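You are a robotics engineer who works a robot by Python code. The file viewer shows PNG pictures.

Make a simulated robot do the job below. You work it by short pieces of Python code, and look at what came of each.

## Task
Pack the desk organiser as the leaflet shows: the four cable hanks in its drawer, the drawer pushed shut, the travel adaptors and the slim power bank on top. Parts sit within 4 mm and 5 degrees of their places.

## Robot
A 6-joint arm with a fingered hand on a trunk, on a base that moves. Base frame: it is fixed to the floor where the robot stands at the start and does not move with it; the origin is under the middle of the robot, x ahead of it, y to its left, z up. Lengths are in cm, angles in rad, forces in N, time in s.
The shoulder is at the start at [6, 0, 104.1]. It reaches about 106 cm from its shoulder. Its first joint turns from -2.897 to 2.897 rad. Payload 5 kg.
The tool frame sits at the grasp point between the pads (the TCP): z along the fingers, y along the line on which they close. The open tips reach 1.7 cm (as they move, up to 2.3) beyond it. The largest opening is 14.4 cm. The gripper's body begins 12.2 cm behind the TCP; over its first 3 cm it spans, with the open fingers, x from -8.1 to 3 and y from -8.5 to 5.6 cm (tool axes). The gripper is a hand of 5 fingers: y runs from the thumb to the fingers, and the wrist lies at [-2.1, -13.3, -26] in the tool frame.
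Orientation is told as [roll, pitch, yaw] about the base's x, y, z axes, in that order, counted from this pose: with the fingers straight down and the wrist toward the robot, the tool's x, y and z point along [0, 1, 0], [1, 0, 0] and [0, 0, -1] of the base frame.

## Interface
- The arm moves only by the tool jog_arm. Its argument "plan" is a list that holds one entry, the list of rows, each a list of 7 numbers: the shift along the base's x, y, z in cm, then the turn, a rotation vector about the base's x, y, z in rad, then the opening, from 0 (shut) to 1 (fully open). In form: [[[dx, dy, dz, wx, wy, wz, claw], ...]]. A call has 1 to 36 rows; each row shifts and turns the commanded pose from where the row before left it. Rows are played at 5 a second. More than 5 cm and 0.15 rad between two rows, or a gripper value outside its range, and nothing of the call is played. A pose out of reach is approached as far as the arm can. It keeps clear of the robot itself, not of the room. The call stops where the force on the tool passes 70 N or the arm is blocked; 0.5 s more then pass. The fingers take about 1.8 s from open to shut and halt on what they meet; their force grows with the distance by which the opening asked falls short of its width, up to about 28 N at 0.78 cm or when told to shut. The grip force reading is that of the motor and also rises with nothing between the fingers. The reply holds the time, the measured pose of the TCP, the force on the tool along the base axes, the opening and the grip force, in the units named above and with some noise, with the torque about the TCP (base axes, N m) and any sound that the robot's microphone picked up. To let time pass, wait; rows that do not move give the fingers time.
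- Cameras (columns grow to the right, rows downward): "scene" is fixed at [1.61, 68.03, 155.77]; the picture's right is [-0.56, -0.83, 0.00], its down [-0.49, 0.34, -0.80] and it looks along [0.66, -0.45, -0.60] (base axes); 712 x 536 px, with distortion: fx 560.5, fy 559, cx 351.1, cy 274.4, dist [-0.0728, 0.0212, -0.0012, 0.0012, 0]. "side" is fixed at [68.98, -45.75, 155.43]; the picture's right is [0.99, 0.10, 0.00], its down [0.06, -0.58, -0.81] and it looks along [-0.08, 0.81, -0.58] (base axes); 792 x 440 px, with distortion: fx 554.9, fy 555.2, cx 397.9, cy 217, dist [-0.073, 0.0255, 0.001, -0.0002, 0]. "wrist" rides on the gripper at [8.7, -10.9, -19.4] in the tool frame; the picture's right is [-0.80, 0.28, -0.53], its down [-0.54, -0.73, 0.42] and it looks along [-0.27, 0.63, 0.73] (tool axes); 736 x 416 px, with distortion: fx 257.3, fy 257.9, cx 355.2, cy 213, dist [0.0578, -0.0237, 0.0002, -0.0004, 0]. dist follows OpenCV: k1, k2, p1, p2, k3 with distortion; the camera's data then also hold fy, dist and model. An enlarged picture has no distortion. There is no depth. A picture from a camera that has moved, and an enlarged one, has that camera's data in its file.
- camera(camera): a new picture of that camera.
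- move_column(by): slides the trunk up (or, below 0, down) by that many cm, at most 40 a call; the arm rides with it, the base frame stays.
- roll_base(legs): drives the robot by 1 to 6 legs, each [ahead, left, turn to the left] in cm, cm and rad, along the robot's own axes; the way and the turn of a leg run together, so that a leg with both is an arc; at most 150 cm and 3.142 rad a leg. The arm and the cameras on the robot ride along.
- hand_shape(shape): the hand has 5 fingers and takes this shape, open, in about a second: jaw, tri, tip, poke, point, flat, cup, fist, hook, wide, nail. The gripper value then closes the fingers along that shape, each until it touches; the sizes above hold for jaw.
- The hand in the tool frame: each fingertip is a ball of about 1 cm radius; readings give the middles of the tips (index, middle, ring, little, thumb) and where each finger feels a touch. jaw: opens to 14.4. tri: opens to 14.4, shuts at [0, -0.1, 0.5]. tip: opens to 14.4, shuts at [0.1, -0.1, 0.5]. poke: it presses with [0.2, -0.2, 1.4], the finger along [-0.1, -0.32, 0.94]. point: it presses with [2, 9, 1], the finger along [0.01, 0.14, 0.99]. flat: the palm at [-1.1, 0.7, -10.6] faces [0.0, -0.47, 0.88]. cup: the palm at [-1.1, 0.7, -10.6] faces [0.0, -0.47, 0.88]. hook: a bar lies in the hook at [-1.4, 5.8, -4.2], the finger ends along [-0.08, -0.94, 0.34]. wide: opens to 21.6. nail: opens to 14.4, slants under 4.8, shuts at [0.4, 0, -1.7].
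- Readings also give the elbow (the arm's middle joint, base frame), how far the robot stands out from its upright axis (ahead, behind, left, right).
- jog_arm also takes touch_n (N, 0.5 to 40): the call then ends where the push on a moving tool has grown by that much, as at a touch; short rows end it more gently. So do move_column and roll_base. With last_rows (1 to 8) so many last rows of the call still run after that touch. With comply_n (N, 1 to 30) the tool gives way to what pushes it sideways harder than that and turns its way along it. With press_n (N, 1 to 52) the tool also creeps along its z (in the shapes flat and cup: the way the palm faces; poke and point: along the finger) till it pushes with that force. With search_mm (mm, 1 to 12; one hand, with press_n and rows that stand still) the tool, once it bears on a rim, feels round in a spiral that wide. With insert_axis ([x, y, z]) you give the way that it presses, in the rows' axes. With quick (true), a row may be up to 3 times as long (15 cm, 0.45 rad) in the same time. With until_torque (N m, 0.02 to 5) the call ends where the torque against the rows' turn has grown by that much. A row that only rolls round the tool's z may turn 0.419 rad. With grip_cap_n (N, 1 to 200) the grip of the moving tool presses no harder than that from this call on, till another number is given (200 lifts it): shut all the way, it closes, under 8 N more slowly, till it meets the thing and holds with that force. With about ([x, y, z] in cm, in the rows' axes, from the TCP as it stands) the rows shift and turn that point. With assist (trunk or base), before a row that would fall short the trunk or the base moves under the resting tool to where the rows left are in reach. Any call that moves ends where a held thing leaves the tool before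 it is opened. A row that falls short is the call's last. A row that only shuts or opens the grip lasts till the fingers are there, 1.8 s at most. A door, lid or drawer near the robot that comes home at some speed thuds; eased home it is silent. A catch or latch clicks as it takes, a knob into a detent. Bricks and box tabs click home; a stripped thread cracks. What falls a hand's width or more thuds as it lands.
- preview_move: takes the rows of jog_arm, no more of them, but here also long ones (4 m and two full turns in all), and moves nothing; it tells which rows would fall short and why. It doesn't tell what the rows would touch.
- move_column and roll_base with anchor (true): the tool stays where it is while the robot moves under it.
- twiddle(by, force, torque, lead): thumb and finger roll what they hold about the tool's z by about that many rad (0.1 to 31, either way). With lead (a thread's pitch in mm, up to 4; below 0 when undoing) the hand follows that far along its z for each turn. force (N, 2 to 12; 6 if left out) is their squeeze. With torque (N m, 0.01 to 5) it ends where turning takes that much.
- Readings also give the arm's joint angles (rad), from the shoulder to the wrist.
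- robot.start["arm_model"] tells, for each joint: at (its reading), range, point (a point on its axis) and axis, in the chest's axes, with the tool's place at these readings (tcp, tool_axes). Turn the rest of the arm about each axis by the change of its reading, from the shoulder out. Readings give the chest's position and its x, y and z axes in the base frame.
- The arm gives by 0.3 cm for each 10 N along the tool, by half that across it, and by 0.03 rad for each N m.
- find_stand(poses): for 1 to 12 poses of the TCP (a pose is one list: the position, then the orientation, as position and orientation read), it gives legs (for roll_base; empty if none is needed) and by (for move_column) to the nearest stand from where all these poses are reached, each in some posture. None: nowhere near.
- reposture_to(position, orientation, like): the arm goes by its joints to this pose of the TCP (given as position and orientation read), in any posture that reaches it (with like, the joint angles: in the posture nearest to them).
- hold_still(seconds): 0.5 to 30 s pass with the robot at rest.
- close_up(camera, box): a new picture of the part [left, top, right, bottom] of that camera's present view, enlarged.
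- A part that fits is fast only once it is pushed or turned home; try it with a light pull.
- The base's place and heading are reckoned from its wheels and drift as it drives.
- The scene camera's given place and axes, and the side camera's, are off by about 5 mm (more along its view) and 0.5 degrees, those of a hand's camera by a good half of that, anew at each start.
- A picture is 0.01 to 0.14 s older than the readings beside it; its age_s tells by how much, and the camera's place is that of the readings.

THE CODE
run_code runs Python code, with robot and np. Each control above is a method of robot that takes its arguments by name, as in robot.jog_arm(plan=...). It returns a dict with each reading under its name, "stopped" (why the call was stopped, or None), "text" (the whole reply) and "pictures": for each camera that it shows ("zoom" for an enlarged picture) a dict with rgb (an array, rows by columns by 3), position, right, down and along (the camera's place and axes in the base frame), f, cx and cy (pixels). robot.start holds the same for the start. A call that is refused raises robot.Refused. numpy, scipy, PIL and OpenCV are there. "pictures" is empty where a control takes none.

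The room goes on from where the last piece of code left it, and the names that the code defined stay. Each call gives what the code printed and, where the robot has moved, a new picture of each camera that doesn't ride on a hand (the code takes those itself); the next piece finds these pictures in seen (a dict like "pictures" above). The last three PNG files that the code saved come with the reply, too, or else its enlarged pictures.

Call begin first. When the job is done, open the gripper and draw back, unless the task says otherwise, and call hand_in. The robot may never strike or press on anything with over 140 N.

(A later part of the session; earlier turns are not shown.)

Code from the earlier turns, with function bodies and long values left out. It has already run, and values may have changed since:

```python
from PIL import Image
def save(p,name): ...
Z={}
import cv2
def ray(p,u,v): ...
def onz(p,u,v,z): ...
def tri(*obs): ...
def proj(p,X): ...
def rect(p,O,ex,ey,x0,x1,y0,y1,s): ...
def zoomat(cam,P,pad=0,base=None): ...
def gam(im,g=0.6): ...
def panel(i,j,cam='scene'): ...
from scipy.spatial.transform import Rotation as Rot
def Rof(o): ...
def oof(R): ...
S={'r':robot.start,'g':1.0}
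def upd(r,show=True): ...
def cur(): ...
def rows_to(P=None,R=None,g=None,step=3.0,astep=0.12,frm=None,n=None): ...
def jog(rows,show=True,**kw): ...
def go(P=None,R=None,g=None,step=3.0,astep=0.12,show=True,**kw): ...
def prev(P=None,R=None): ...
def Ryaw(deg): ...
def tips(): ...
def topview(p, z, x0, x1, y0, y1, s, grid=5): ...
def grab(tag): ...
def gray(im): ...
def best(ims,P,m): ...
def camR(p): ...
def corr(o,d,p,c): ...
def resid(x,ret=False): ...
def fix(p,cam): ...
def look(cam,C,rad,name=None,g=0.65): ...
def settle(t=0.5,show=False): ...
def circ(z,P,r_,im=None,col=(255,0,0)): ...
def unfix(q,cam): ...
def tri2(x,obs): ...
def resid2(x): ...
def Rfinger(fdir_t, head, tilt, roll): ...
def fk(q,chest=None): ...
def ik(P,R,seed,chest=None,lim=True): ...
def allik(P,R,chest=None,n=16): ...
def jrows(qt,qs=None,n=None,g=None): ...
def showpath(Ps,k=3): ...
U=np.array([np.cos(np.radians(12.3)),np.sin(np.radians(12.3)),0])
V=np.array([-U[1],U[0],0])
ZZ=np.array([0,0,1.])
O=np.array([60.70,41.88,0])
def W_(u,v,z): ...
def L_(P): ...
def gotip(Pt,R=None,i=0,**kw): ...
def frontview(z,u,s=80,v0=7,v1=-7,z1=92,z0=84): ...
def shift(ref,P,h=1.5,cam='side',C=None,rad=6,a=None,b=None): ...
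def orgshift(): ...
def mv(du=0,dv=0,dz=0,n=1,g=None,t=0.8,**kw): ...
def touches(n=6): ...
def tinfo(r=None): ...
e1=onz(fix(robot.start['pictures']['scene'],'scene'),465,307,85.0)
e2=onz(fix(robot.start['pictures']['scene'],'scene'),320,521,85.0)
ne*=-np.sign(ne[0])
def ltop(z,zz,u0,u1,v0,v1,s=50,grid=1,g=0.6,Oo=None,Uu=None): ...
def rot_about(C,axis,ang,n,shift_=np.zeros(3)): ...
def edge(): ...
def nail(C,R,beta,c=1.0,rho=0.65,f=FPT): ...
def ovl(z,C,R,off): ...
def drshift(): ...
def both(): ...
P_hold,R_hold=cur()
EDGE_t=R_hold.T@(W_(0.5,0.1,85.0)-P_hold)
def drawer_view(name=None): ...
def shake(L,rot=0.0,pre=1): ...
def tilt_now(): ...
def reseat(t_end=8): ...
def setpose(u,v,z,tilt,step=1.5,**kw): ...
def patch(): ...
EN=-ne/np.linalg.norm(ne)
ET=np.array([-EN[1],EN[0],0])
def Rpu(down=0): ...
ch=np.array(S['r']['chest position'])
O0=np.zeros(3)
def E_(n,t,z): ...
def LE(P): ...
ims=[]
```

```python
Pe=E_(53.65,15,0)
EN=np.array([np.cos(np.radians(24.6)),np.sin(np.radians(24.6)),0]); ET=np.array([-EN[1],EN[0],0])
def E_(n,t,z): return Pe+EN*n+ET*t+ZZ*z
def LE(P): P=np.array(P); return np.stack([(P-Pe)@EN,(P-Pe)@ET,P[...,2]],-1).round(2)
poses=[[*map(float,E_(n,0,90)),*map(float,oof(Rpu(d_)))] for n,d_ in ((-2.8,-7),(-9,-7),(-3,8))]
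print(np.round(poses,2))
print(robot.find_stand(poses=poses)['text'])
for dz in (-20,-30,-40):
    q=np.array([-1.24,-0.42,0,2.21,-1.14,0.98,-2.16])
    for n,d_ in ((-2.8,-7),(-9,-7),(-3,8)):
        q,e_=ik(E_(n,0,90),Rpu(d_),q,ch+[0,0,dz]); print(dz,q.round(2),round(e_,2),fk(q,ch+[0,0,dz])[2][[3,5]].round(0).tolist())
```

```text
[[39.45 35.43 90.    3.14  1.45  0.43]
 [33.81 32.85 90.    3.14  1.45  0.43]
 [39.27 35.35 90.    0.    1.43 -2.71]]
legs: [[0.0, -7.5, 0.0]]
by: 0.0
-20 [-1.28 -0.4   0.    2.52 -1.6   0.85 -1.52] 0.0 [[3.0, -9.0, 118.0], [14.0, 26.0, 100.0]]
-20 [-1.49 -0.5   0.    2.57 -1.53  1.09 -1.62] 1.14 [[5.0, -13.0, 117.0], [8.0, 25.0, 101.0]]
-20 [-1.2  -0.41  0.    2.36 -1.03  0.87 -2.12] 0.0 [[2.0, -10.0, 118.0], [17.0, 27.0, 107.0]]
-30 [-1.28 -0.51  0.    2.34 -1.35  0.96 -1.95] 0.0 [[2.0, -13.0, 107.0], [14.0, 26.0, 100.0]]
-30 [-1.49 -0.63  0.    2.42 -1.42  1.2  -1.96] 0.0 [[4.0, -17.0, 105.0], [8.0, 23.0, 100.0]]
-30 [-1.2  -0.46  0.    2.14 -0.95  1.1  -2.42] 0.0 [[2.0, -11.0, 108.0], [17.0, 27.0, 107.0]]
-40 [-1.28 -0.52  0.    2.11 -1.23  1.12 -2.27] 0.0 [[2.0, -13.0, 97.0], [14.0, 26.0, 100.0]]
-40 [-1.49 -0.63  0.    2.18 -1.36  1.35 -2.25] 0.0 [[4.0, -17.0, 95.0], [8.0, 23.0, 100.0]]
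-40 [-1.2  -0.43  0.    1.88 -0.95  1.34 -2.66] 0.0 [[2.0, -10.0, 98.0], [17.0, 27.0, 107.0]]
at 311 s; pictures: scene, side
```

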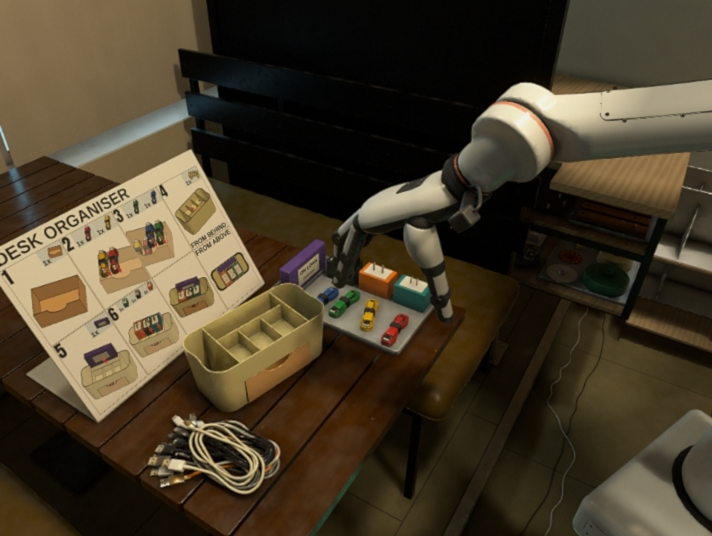

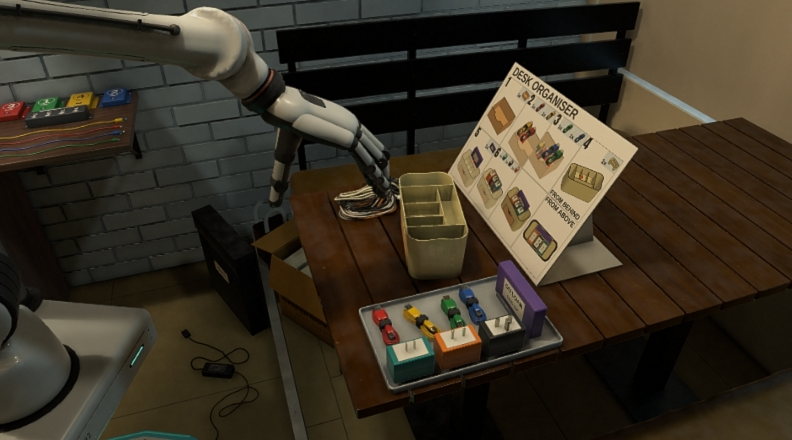

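```python
def org_fit(z,Oo,Uu,name,u0=-3,u1=13): Image.fromarray(ltop(z,95.2,u0,u1,-13,13,40,1,0.6,Oo,Uu)).save(name)
go(W_(5.5,0.2,104),Ryaw(12.2)); settle()
org_fit(look('wrist',W_(5.4,0,94),12),O,U,'a.png')
go(W_(5.5,0.2,97),Ryaw(12.2),step=2); settle()
go(W_(5.5,0.2,93.6),Ryaw(12.2),step=1.2,touch_n=3); settle()
r=jog([[0,0,0,0,0,0,0.85]]*2,show=False); r=jog([[0,0,0,0,0,0,0.6]]*4,grip_cap_n=12,show=False); r=settle(show=True)
P_hold,R_hold=cur(); zh=P_hold[2]
mv(0,0,1.0,n=3); go(cur()[0]+[0,0,4.5],step=1.5); settle()
go(E_(2.2,0.3,zh+5.5),Ryaw(24.6),step=2); settle()
go(E_(2.2,0.3,zh+1.0),Ryaw(24.6),step=1.2,touch_n=3); settle(show=True); print(LE(cur()[0]))
z=look('side',E_(0,-6,88),9); Image.fromarray(ltop(z,85.9,-6,10,-14,2,45,1,0.55,Pe,EN)).save('b.png')
z=look('scene',E_(0,5,88),9); Image.fromarray(ltop(z,86.0,-6,10,-2,14,45,1,0.55,Pe,EN)).save('c.png')
```

```text
pos [65.69, 43.38, 104.04] ori [-0.2  0.5 11.8] F [0.4, -0.1, 0.3] T [0.06, -0.01, -0.02] w 13.8 gf 0.1 stop None
    ["joints allow a turn about the tool's z of: [1.047, -1.571]"]
pos [66.15, 42.86, 96.89] ori [ 0.2  0.2 12. ] F [0.6, -0.8, -0.4] T [0.01, 0.01, 0.03] w 13.8 gf 0.1 stop None
    ["joints allow a turn about the tool's z of: [1.222, -1.745]"]
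pos [66.16, 43.44, 93.5] ori [ 0.   0.1 12.7] F [0.8, -0.1, -0.4] T [0.02, -0.02, 0.01] w 13.8 gf 0.1 stop None
    ["joints allow a turn about the tool's z of: [1.222, -1.745]"]
pos [66.14, 43.42, 93.58] ori [ 0.   0.2 12.7] F [-0.4, 0.6, 0.7] T [-0.04, 0.05, -0.04] w 10.32 gf 11.8 stop None
    ['mean force: [0.07, 0.34, 0.15]', 'touch: [[0.86, 5.52, 0.53], [-1.48, 5.38, 0.55], [-3.91, 5.46, 0.0], [-6.02, 5.29, -1.64], [-0.01, -5.47, 0.44]]']
tip [11.76  1.2  94.1 ] F(u,v,z) [-0.07 -0.27 -1.9 ] ft [0.91, 6.24, 0.47]  {'touch': [[0.83, 5.53, 0.53], [-1.54, 5.37, 0.55], [-3.87, 5.41, 0.0], [-5.96, 5.41, -1.63], [-0.03, -5.38, 0.47]]} 
pos [66.1, 43.33, 99.09] ori [-0.2 -0.1 12.4] F [0.6, -0.9, -1.5] T [0.0, 0.0, -0.02] w 10.32 gf 12.4 stop None
    ['touch: [[0.83, 5.52, 0.46], [-1.52, 5.36, 0.51], [-3.78, 5.26, 0.0], [-6.03, 5.28, -1.49], [0.04, -5.43, 0.38]]', "joints allow a turn about the tool's z of: [1.222, -1.571]"]
pos [43.83, 38.24, 98.9] ori [ 0.3  0.1 24.7] F [-0.1, -0.5, -2.3] T [0.02, -0.02, -0.03] w 10.26 gf 12.5 stop None
    ['touch: [[0.92, 5.58, 0.45], [-1.53, 5.44, 0.51], [-3.85, 5.42, 0.0], -, [0.0, -5.4, 0.42]]', "joints allow a turn about the tool's z of: [3.491, -0.175]"]
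pos [43.82, 37.45, 94.76] ori [-0.2 -0.1 24.8] F [0.7, -0.7, -1.6] T [0.02, 0.03, -0.01] w 10.26 gf 12.0 stop None
    ['touch: [[0.94, 5.64, 0.54], [-1.5, 5.5, 0.52], [-3.87, 5.39, 0.05], -, [0.06, -5.37, 0.44]]', "joints allow a turn about the tool's z of: [3.491, 0.0]"]
pos [43.81, 37.45, 94.78] ori [-0.2 -0.1 24.8] F [0.2, 0.6, -2.0] T [0.03, 0.0, -0.01] w 10.26 gf 11.5 stop None
    ['mean force: [-0.15, -0.11, -2.12]', 'touch: [[0.98, 5.74, 0.48], [-1.52, 5.5, 0.44], [-3.86, 5.43, -0.01], -, [0.05, -5.4, 0.45]]']
[ 2.    0.02 94.78]
at 331 s; pictures: scene, side, a.png, b.png, c.png
```

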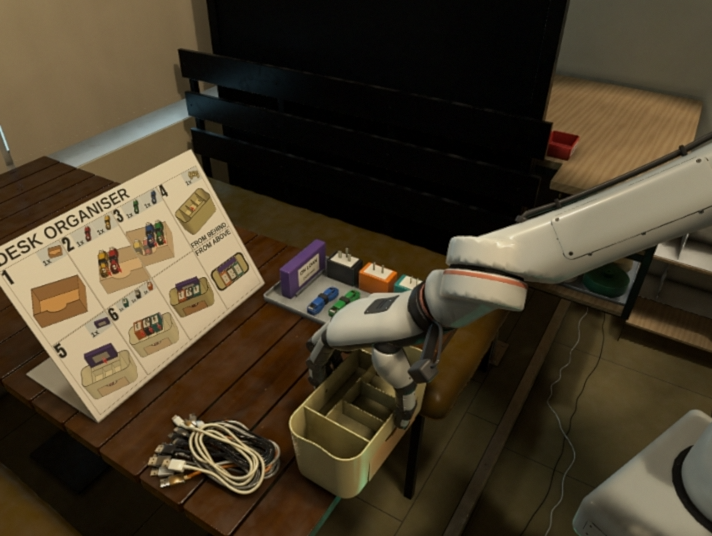

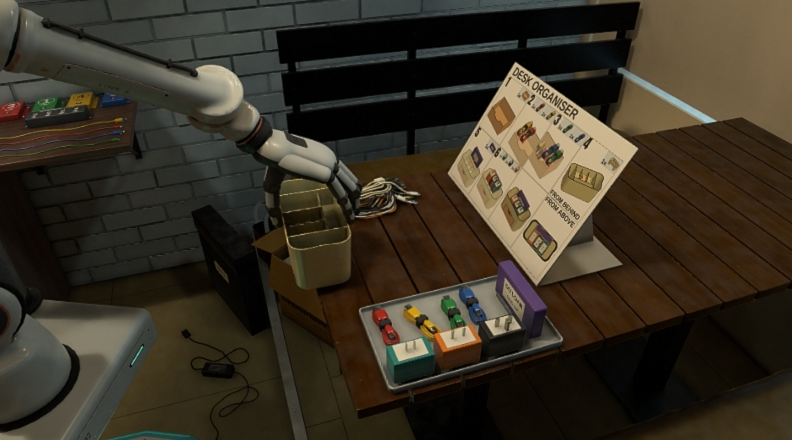

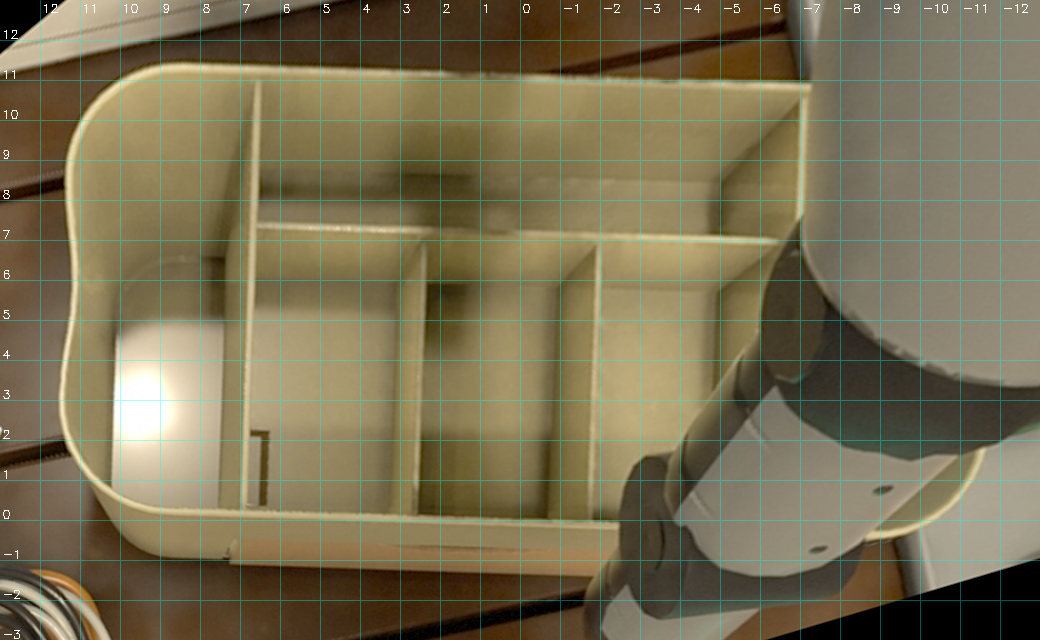

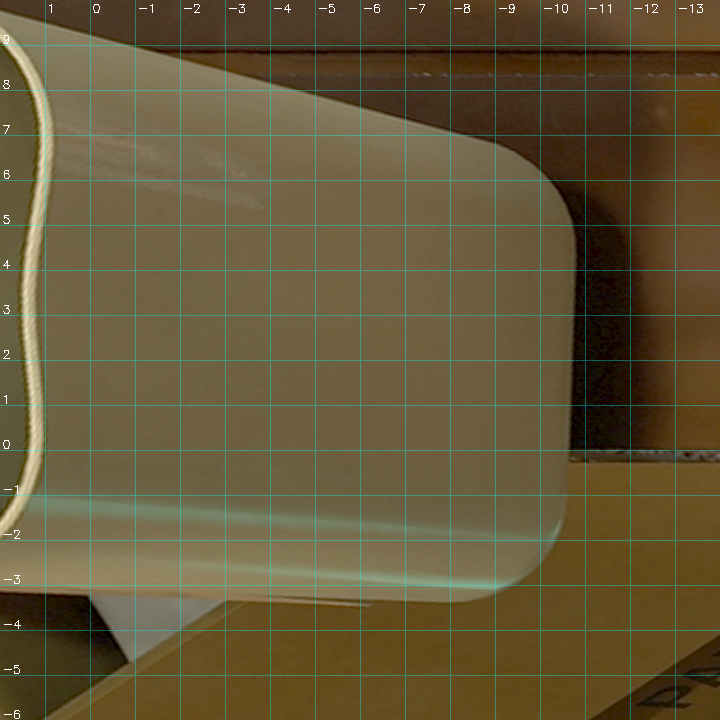

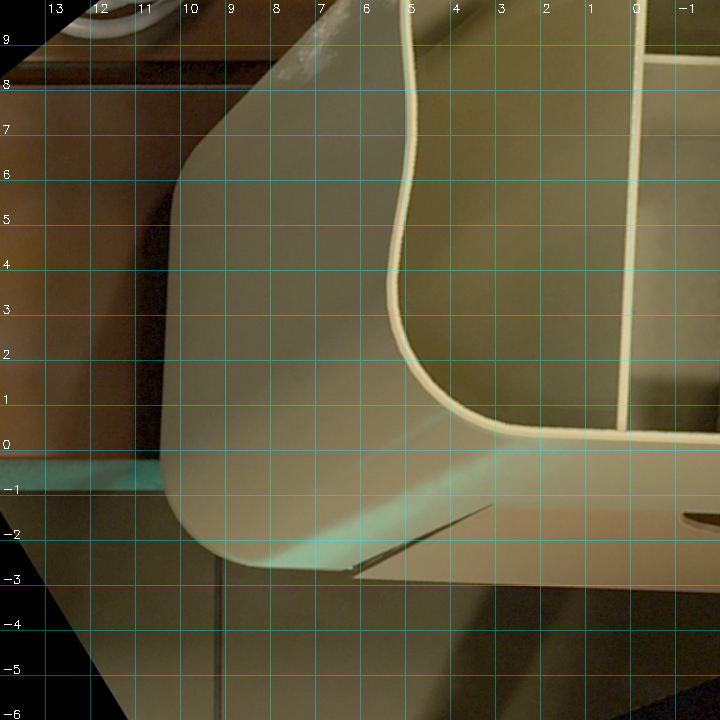

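```python
print(S['r']['joint angles'])
jog([[*map(float,EN*0.15),0,0,0,S['g']]]*2,show=False); settle()
for k in range(8):
    r=mv(0,0,-0.25,n=2)
    if r['mean force'][2]>-0.5: break
print(LE(cur()[0]))
jog([[0,0,0,0,0,0,0.8]]*3,show=False); settle(); look('side',E_(0,-6,90),10,'a.png')
jog([[0,0,0,0,0,0,0.95]]*3,show=False); settle()
go(cur()[0]+[0,0,8],step=1.5); settle(); print(S['r']['joint angles'])
z=look('side',E_(0,-6,88),9); Image.fromarray(ltop(z,85.0,-6,10,-14,2,45,1,0.55,Pe,EN)).save('b.png')
z=look('wrist',E_(2,0,93),12); org_fit(z,Pe,EN,'c.png',-6,10)
```

```text
[-0.846, -0.017, 0.0, 2.161, -0.721, 0.536, 0.735]
tip [-11.21   1.64  93.7 ] F(u,v,z) [-0.22  0.21 -1.6 ] ft [0.86, 6.24, 0.58]  {'touch': [[0.88, 5.66, 0.51], [-1.54, 5.45, 0.55], [-3.86, 5.4, 0.02], [-6.15, 5.44, -1.56], [0.05, -5.41, 0.47]]} 
tip [-11.09   1.57  93.52] F(u,v,z) [ 0.05 -0.13 -1.82] ft [0.77, 6.33, 0.46]  {'touch': [[0.78, 5.61, 0.44], [-1.51, 5.5, 0.54], [-3.75, 5.29, -0.04], [-6.04, 5.41, -1.5], [0.04, -5.49, 0.48]]} 
tip [-10.99   1.42  93.45] F(u,v,z) [-0.07  0.04 -1.78] ft [0.77, 6.33, 0.46]  {'touch': [[0.88, 5.56, 0.42], [-1.48, 5.55, 0.55], [-3.79, 5.43, -0.01], [-5.93, 5.45, -1.49], [0.15, -5.33, 0.51]]} 
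tip [-11.03   1.53  93.19] F(u,v,z) [-0.26 -0.23 -1.78] ft [0.77, 6.33, 0.46]  {'touch': [[0.92, 5.6, 0.48], [-1.41, 5.53, 0.47], [-3.79, 5.36, -0.04], [-6.05, 5.39, -1.57], [0.07, -5.43, 0.41]]} 
tip [-10.97   1.46  92.94] F(u,v,z) [0.3  0.47 0.09] ft [0.88, 6.36, 0.62]  {'touch': [[0.92, 5.58, 0.46], [-1.53, 5.56, 0.53], [-3.78, 5.38, 0.0], None, [0.06, -5.39, 0.42]]} 
[ 2.44 -0.11 93.56]
pos [44.02, 37.64, 101.42] ori [-0.2 -0.2 24.8] F [0.3, 0.5, -0.4] T [-0.01, -0.05, 0.0] w 13.67 gf 0.0 stop None
    ["joints allow a turn about the tool's z of: [2.618, -0.175]"]
[-0.845, -0.086, 0.0, 2.053, -0.627, 0.712, 0.52]
at 346 s; pictures: scene, side, a.png, b.png, c.png
```

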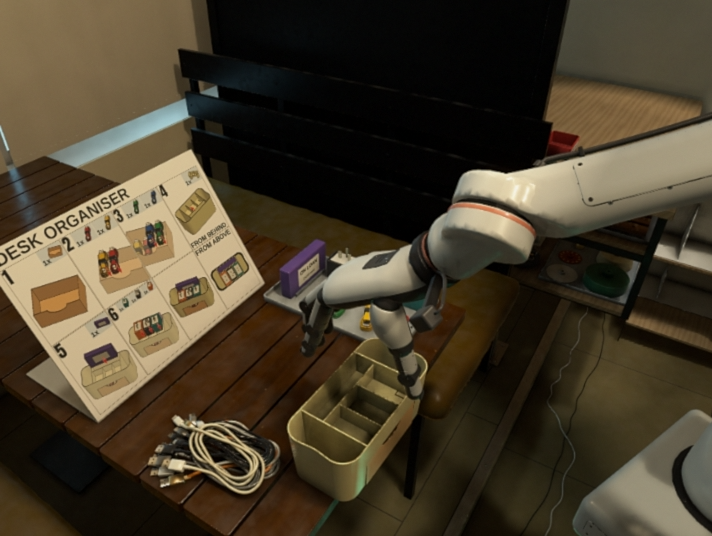

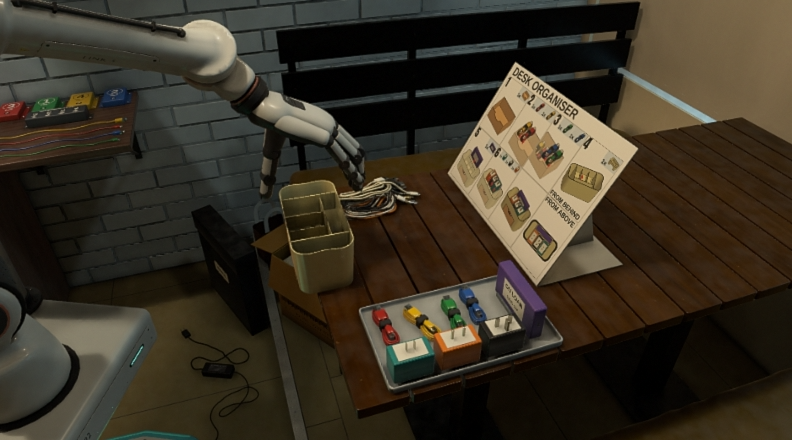

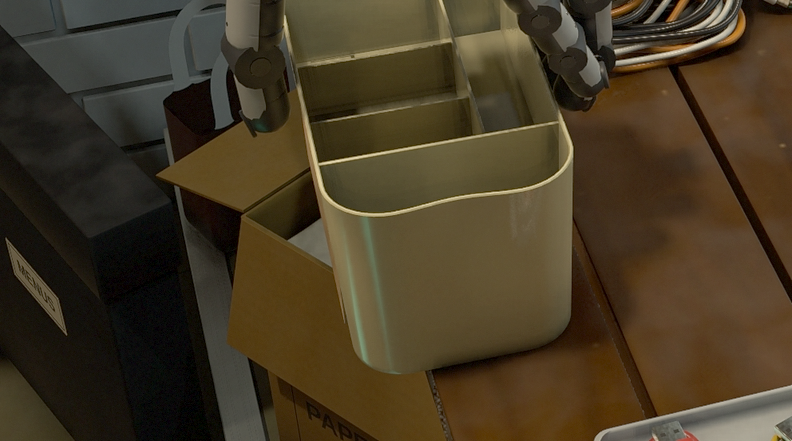

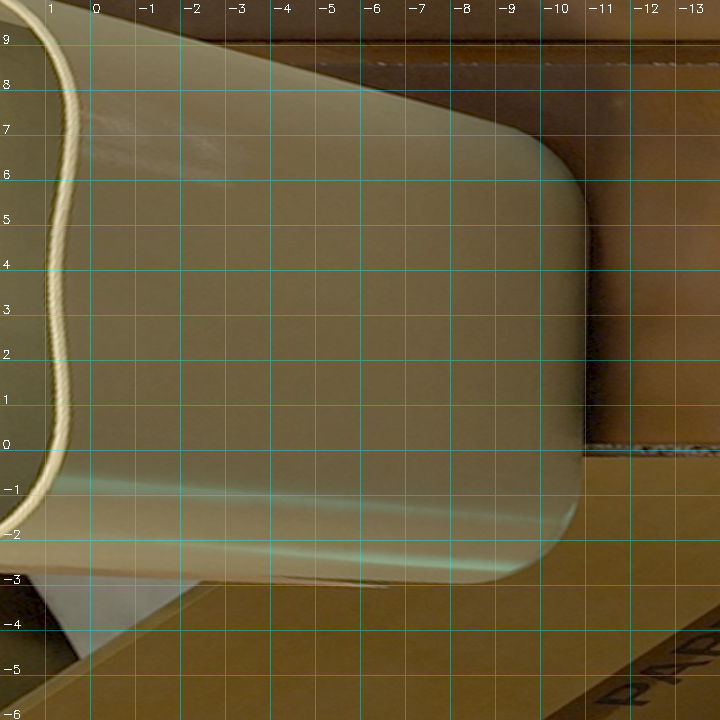

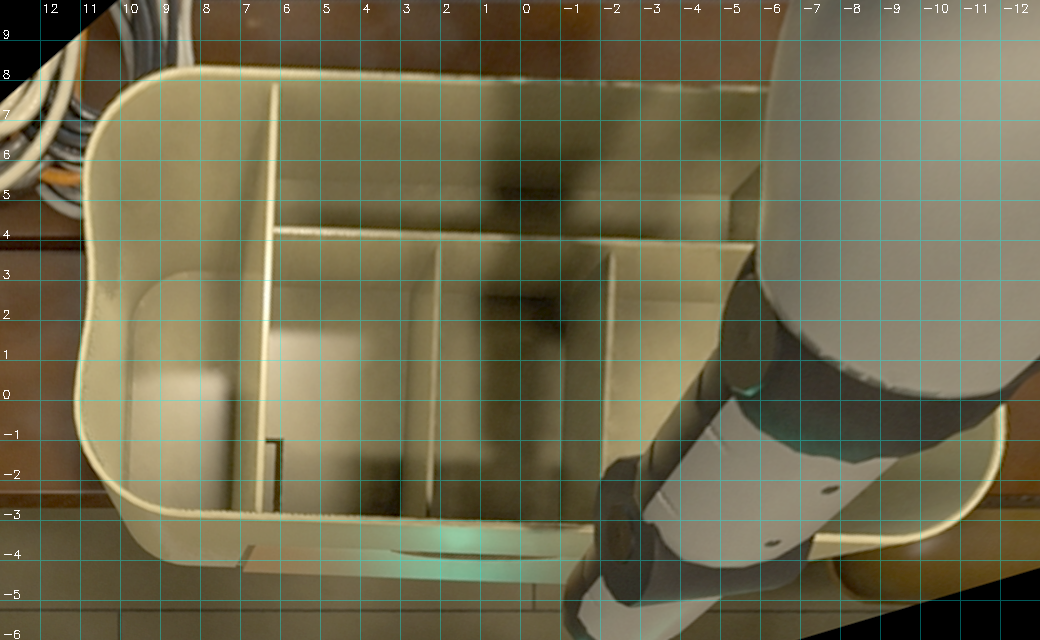

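```python
go(E_(0,0,118),Ryaw(24.6)); settle()
r=upd(robot.move_column(by=-30,anchor=True)); settle(show=True); print(S['r']['joint angles'],S['r']['chest position'])
def Rpu(down=0,head=22.5):
    h=np.array([np.cos(np.radians(head)),np.sin(np.radians(head)),0]); x_=np.array([h[1],-h[0],0])
    z_=h*np.cos(np.radians(down))-ZZ*np.sin(np.radians(down)); return np.stack([x_,np.cross(z_,x_),z_],1)
qt,e_=ik(E_(-5,0,112),Rpu(10),[-1.2,-0.46,0,2.14,-0.95,1.1,-2.42]); print(qt.round(2),e_)
rows,Ps=jrows(qt); print(len(rows)); showpath(Ps,4)
print(robot.preview_move(plan=[rows[:36]])['text'])
```

```text
pos [42.2, 36.81, 117.97] ori [-0.2 -0.2 24.6] F [-0.4, -0.1, 0.2] T [-0.04, -0.01, 0.01] w 13.67 gf 0.0 stop None
    ["joints allow a turn about the tool's z of: [1.571, -2.094]"]
pos [42.22, 36.77, 117.97] ori [-0.1 -0.2 24.8] F [-0.1, -0.3, 0.3] T [0.0, 0.03, 0.02] w 13.67 gf 0.1 stop None
    ['out of reach, approached as far as the arm can: row 1']
pos [42.24, 36.76, 117.94] ori [-0.2 -0.2 24.8] F [-0.6, -0.8, 0.0] T [0.04, -0.05, 0.02] w 13.67 gf 0.0 stop None
    ['mean force: [0.02, 0.2, -0.21]']
[-0.864, 0.138, 0.0, 0.754, -0.932, 2.019, -0.34] [0.01, 0.16, 80.65]
[-1.25 -0.38  0.    1.68 -1.03  1.59 -2.77] 2.873312659935944e-14
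27
[ 42.  37. 118.] minz 117.0 maxx 51.0 cam [ 29.  40. 137.]
[ 41.  35. 117.] minz 114.0 maxx 51.0 cam [ 24.  37. 133.]
[ 40.  33. 116.] minz 112.0 maxx 50.0 cam [ 21.  33. 130.]
[ 40.  31. 115.] minz 110.0 maxx 48.0 cam [ 20.  28. 127.]
[ 40.  31. 115.] minz 108.0 maxx 47.0 cam [ 20.  24. 126.]
[ 40.  32. 114.] minz 107.0 maxx 45.0 cam [ 22.  21. 125.]
[ 39.  33. 113.] minz 106.0 maxx 43.0 cam [ 24.  19. 126.]
[ 37.  35. 112.] minz 106.0 maxx 41.0 cam [ 25.  20. 126.]
every row is in reach
fingertips at the last pose, as now bent (base frame): [[37.1, 33.4, 104.2], [36.2, 35.7, 104.2], [34.8, 37.8, 104.2], [31.7, 38.8, 104.8], [39.2, 35.2, 119.7]]
at 352 s; pictures: scene, side
```

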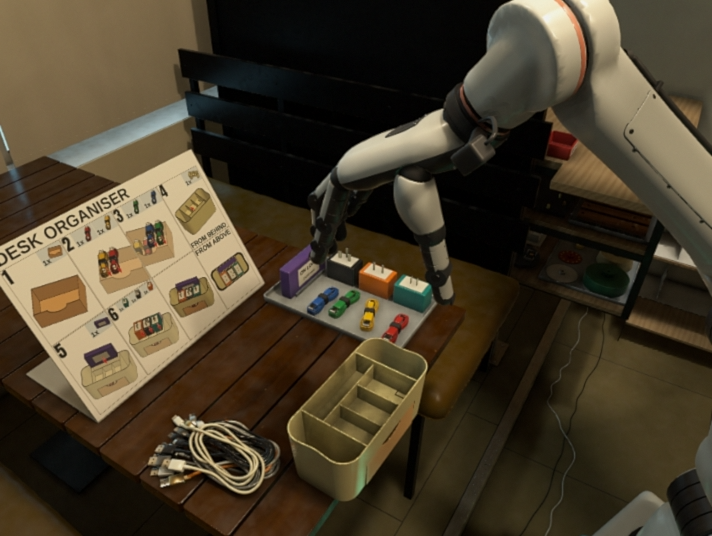

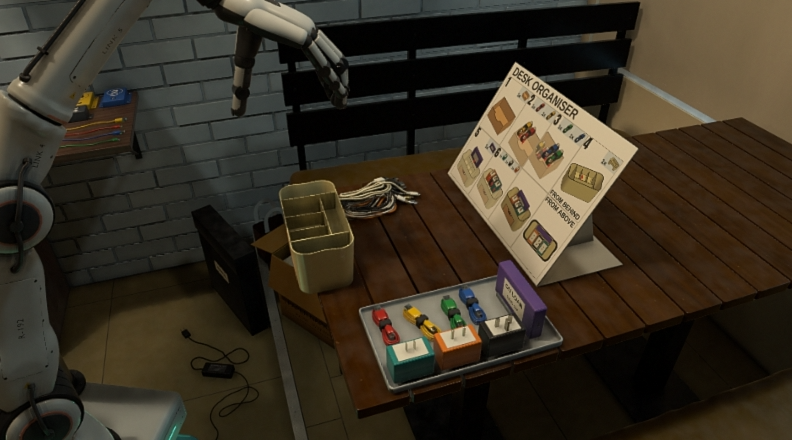

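```python
jog(rows); settle(); S['g']=1.0
upd(robot.hand_shape(shape='tri')); jog([[0,0,0,0,0,0,1.0]]*3,show=False); settle(); print(S['r']['fingertips'])
go(E_(-8,-0.5,112),Rpu(5)); settle()
r=upd(robot.move_column(by=-10)); settle(); print(S['r']['joint angles'],S['r']['chest position'],LE(tips()))
prev(E_(-8,-0.5,90.2),Rpu(-5))
go(E_(-8,-0.5,90.2),Rpu(-5),step=2,touch_n=4); settle(show=True); print(S['r']['joint angles'],LE(tips()))
look('side',E_(-4,0,90),11,'a.png',0.55); look('scene',E_(-4,0,90),12,'b.png',0.55)
save(robot.camera(camera='wrist')['pictures']['wrist'],'c.png')
```

```text
pos [37.44, 34.69, 112.04] ori [  -0.2   79.9 -157.9] F [0.1, 0.3, -0.3] T [0.04, 0.02, 0.01] w 13.67 gf 0.1 stop None
    ["joints allow a turn about the tool's z of: [1.396, -0.349]"]
pos [37.38, 34.67, 111.98] ori [  -1.1   79.8 -159.2] F [-0.1, -0.8, -0.3] T [0.01, 0.01, 0.01] w 14.17 gf 0.0 stop None
[[1.22, 7.97, 0.51], [-1.18, 8.14, 0.54], [-3.6, -0.94, -7.75], [-5.22, -1.21, -8.75], [0.02, -8.29, 0.24]]
pos [34.9, 32.84, 112.12] ori [  -0.6   85.1 -158. ] F [-0.1, 0.6, 0.2] T [0.0, -0.06, -0.02] w 13.98 gf 0.1 stop None
    ["joints allow a turn about the tool's z of: [1.222, -0.349]"]
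pos [34.94, 32.82, 102.11] ori [  -0.2   85.1 -157.6] F [-0.6, 0.7, -0.5] T [0.01, -0.03, 0.0] w 13.98 gf 0.1 stop None
[-1.361, -0.485, 0.0, 1.806, -1.15, 1.58, -2.642] [-0.01, 0.03, 70.52] [[ -8.19  -1.71  94.1 ]
 [ -8.1    0.68  93.92]
 [-15.49   3.37 103.68]
 [-16.41   5.02 104.04]
 [ -7.03  -0.56 110.32]]
every row is in reach
fingertips at the last pose, as now bent (base frame): [[36.6, 32.2, 82.3], [35.8, 34.4, 82.2], [26.4, 33.1, 90.5], [24.8, 34.2, 90.6], [34.6, 32.6, 98.5]]
pos [35.01, 32.69, 90.36] ori [-178.2   85.4   24.4] F [0.0, -0.6, -0.4] T [0.0, 0.02, 0.04] w 13.98 gf 0.0 stop None
    ["joints allow a turn about the tool's z of: [0.873, -1.222]"]
pos [35.01, 32.67, 90.37] ori [-178.1   85.2   24.5] F [0.1, -0.8, 0.0] T [0.03, 0.01, -0.02] w 13.98 gf 0.2 stop None
    ['mean force: [0.25, 0.0, 0.02]']
[-1.433, -0.602, 0.0, 2.278, -1.33, 1.253, -2.124] [[ -6.85  -1.9   82.47]
 [ -6.73   0.5   82.31]
 [-15.67   3.2   90.67]
 [-16.63   4.85  90.86]
 [ -8.44  -0.69  98.65]]
at 371 s; pictures: scene, side, a.png, b.png, c.png
```

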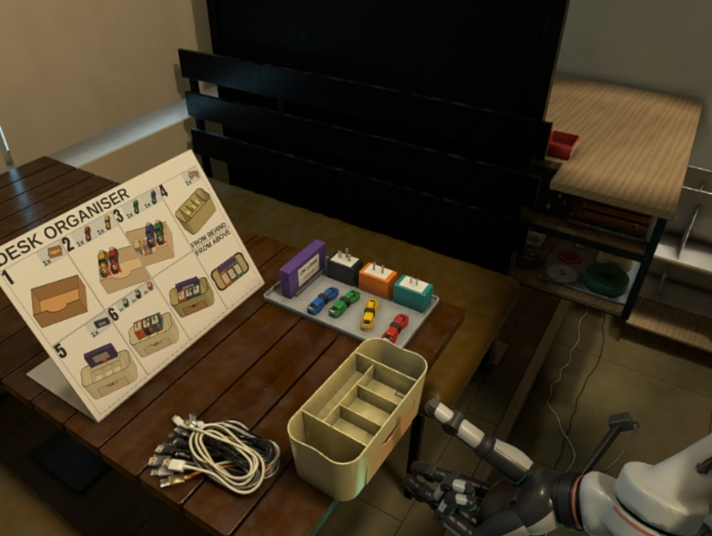

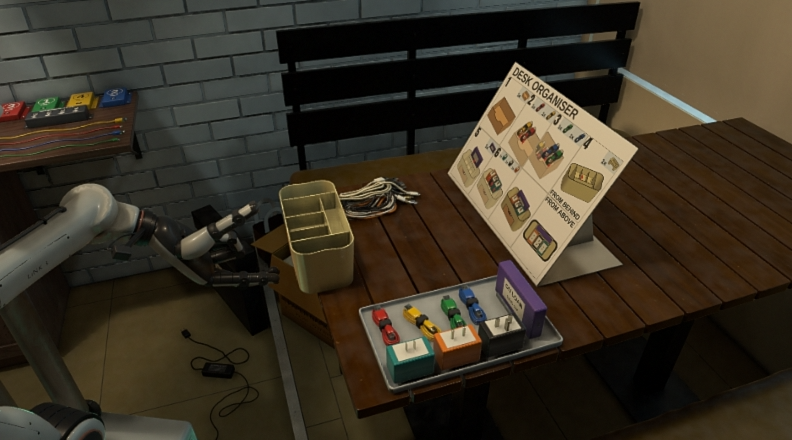

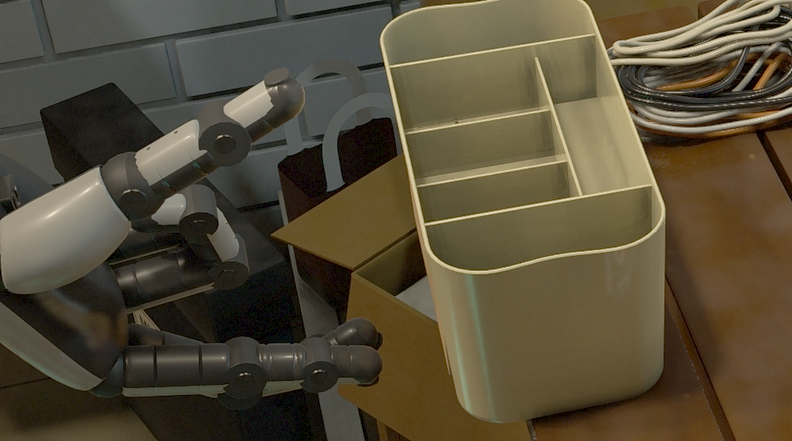

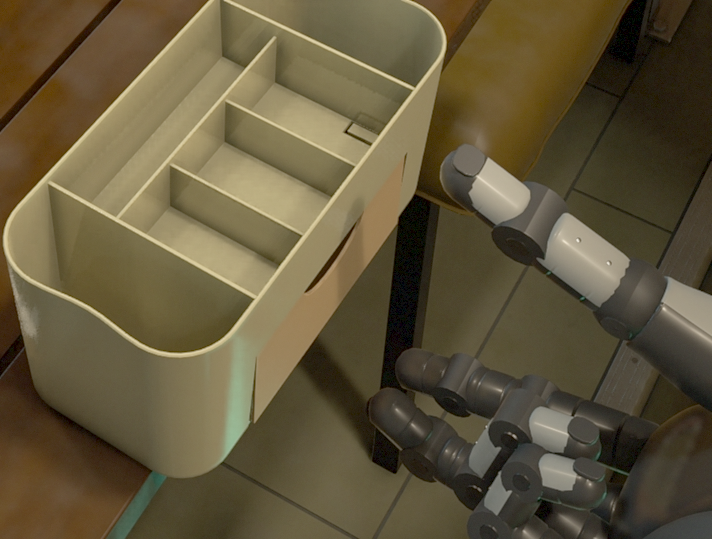

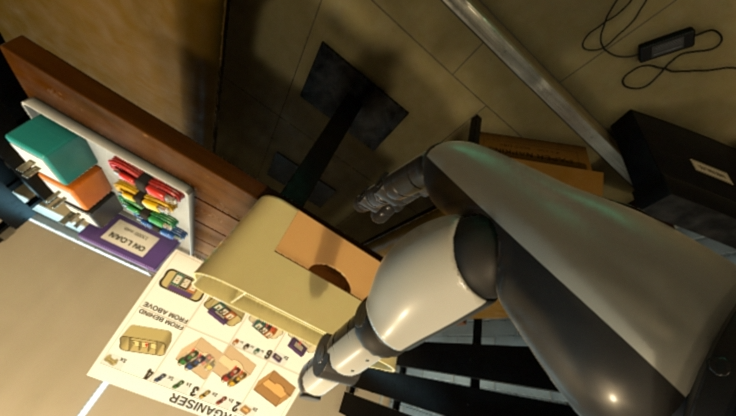

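```python
go(E_(-6,-0.5,90.1),Rpu(-7),step=1,touch_n=3); settle(); jog([[0,0,0,0,0,0,0.88]]*4,show=False); settle(); T=tips(); print(LE(T),S['r']['width'])
for cam in ('scene','side'):
    z=look(cam,E_(-4,0,90),9); im=circ(z,T[0],0.95); im=circ(z,T[1],0.95,im); im=circ(z,T[4],1.05,im); Image.fromarray(im).save(cam+'.png'); Z[cam]=z
z=look('wrist',E_(-2.5,-2,89),8); Image.fromarray(gam(z['rgb'])).save('c.png')
```

```text
pos [36.73, 33.67, 90.16] ori [178.4  82.5  20.9] F [-0.6, 0.7, 0.2] T [0.02, 0.0, -0.02] w 13.98 gf 0.0 stop None
    ["joints allow a turn about the tool's z of: [0.873, -1.222]"]
[[ -4.38  -1.72  82.91]
 [ -4.21   0.73  82.99]
 [-13.48   3.32  90.1 ]
 [-14.36   5.18  90.15]
 [ -6.31  -0.38  97.42]] 12.57
at 377 s; pictures: scene, side, scene.png, side.png, c.png
```

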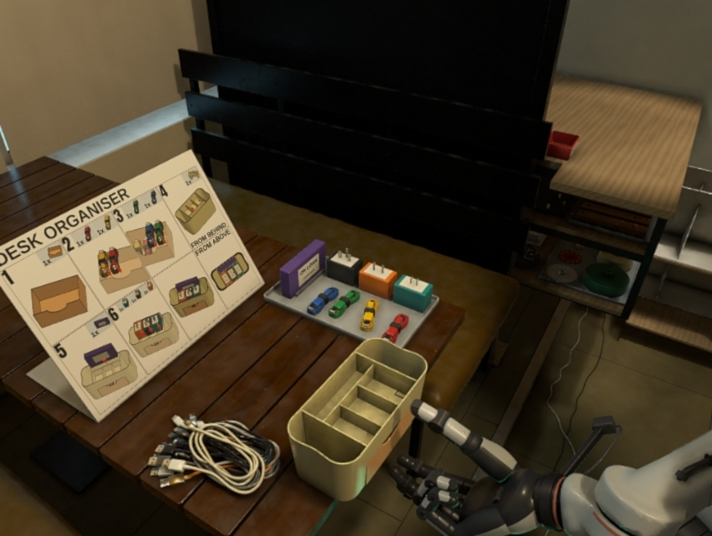

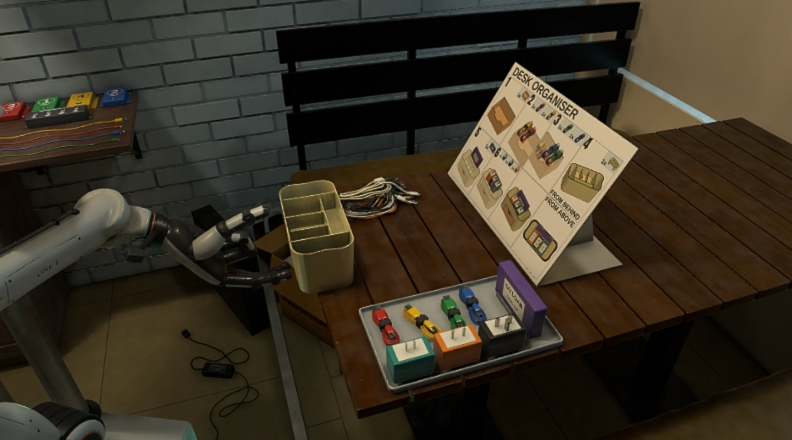

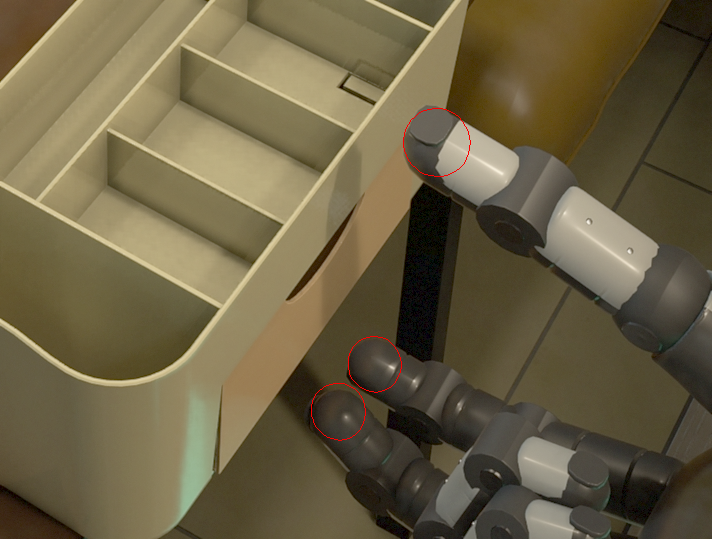

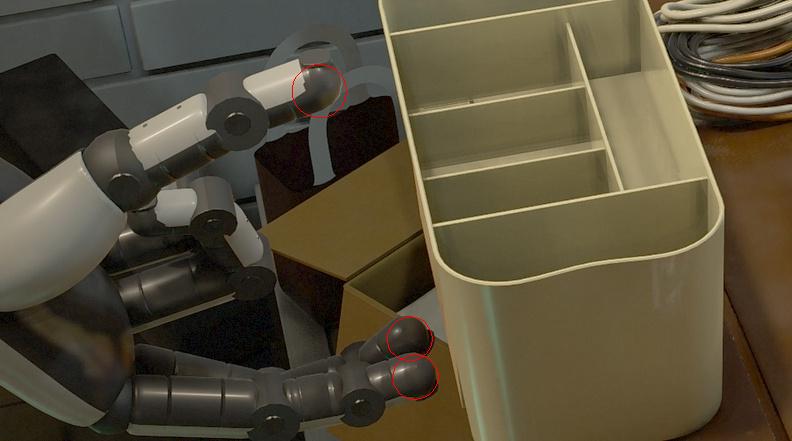

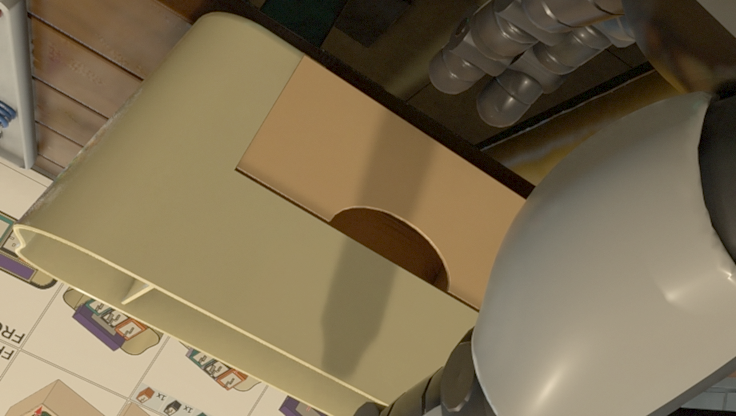

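```python
go(E_(-2.85,-0.5,90.3),Rpu(-5.5),step=0.7,touch_n=2); settle(show=True); print(LE(tips()[[0,1,4]]))
r=jog([[0,0,0,0,0,0,0.78]]*3,show=False); settle(); print(LE(tips()[[0,1,4]]),S['r']['width'],S['r'].get('touch'))
look('side',E_(-2,0,90),9,'a.png',0.55); look('scene',E_(-2,0,91),9,'b.png',0.55)
```

```text
pos [39.68, 34.97, 90.18] ori [-178.2   84.9   23.9] F [0.0, 0.3, 0.2] T [0.04, 0.01, 0.04] w 12.57 gf 0.0 stop None
    ["joints allow a turn about the tool's z of: [0.698, -1.222]"]
pos [39.65, 34.98, 90.21] ori [-178.6   84.6   23.7] F [0.7, 0.0, -0.5] T [-0.01, 0.0, 0.04] w 12.57 gf 0.0 stop None
    ['mean force: [0.2, -0.24, -0.07]']
[[-1.69 -1.77 82.99]
 [-1.51  0.68 83.08]
 [-3.11 -0.53 97.56]]
[[-1.71 -1.81 83.66]
 [-1.53  0.8  83.67]
 [-2.93 -0.48 96.98]] 11.47 None
at 380 s; pictures: scene, side, a.png, b.png
```

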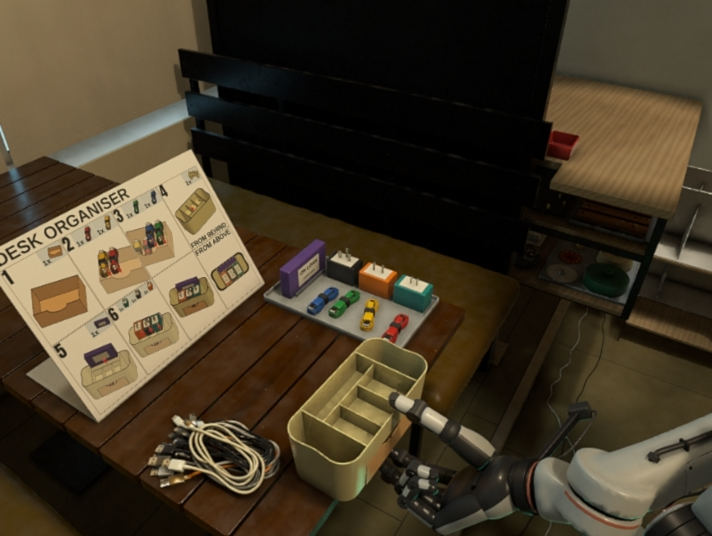

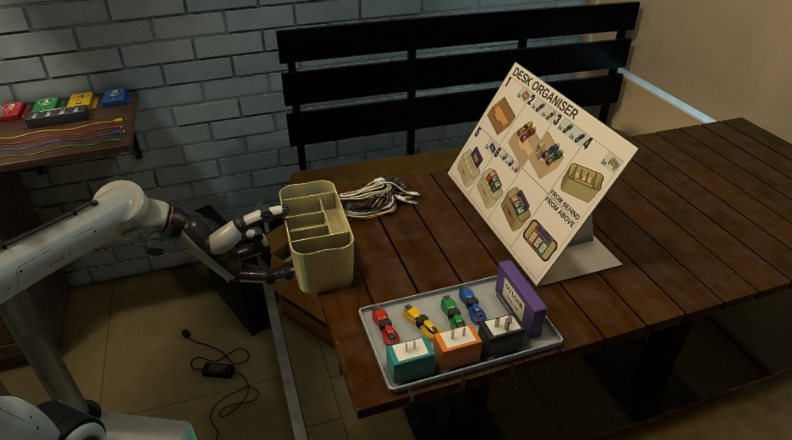

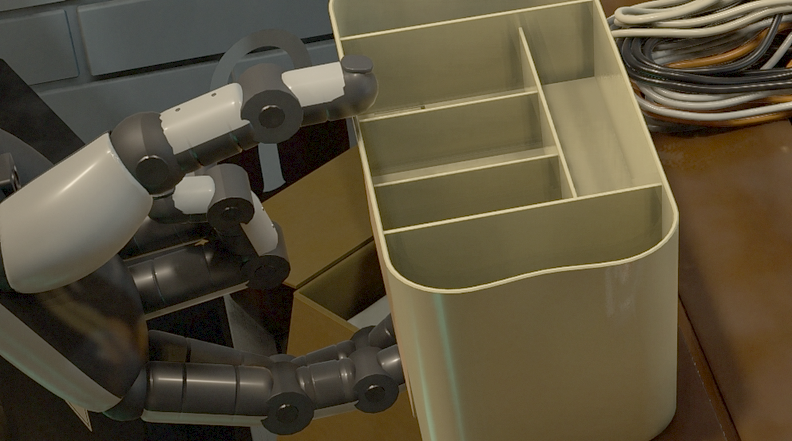

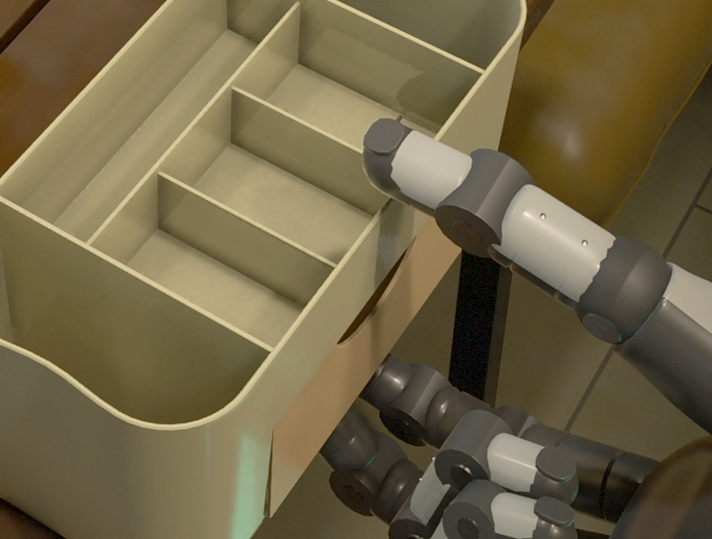

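```python
def st(r=None):
    r=r or S['r']; F=np.array(r.get('mean force',r['ft_force'])); Tq=np.array(r['wrist_torque']); p,R=cur()
    print('tips',LE(tips()[[0,1,4]]).tolist(),'F(n,t,z)',np.round([F@EN,F@ET,F[2]],1),'Tt',round(Tq@ET,2),'w',r['width'],'gf',r['grip_force'])
    if r.get('touch'): print('   touch',[None if t is None else LE(p+R@np.array(t)).tolist() for t in r['touch']])
def snd(r):
    for l in r['text'].split('\n'):
        if any(k in l.lower() for k in ('sound','click','thud','heard')): print('SOUND',l)
r=jog([[0,0,0,0,0,0,0.55]]*6,grip_cap_n=6,show=False); snd(r); settle(); st()
r=jog([[0,0,0,0,0,0,0.55]]*3,grip_cap_n=12,show=False); snd(r); settle(); st()
look('side',E_(-2,0,90),9,'a.png',0.55); look('scene',E_(-2,0,91),9,'b.png',0.55)
```

```text
tips [[-1.73, -1.89, 84.58], [-1.64, 0.78, 84.73], [-2.93, -0.53, 96.01]] F(n,t,z) [ 0.2  0.6 -1.4] Tt 0.04 w 9.41 gf 6.3
   touch [[-1.72, -1.78, 85.46], [-1.64, 0.8, 85.45], None, None, [-2.8, -0.46, 95.13]]
tips [[-1.68, -1.83, 84.7], [-1.65, 0.76, 84.58], [-2.88, -0.52, 96.06]] F(n,t,z) [-0.1  0.  -1.2] Tt -0.01 w 9.32 gf 11.9
   touch [[-1.7, -1.88, 85.51], [-1.68, 0.79, 85.46], None, None, [-2.95, -0.47, 95.07]]
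at 390 s; pictures: scene, side, a.png, b.png
```

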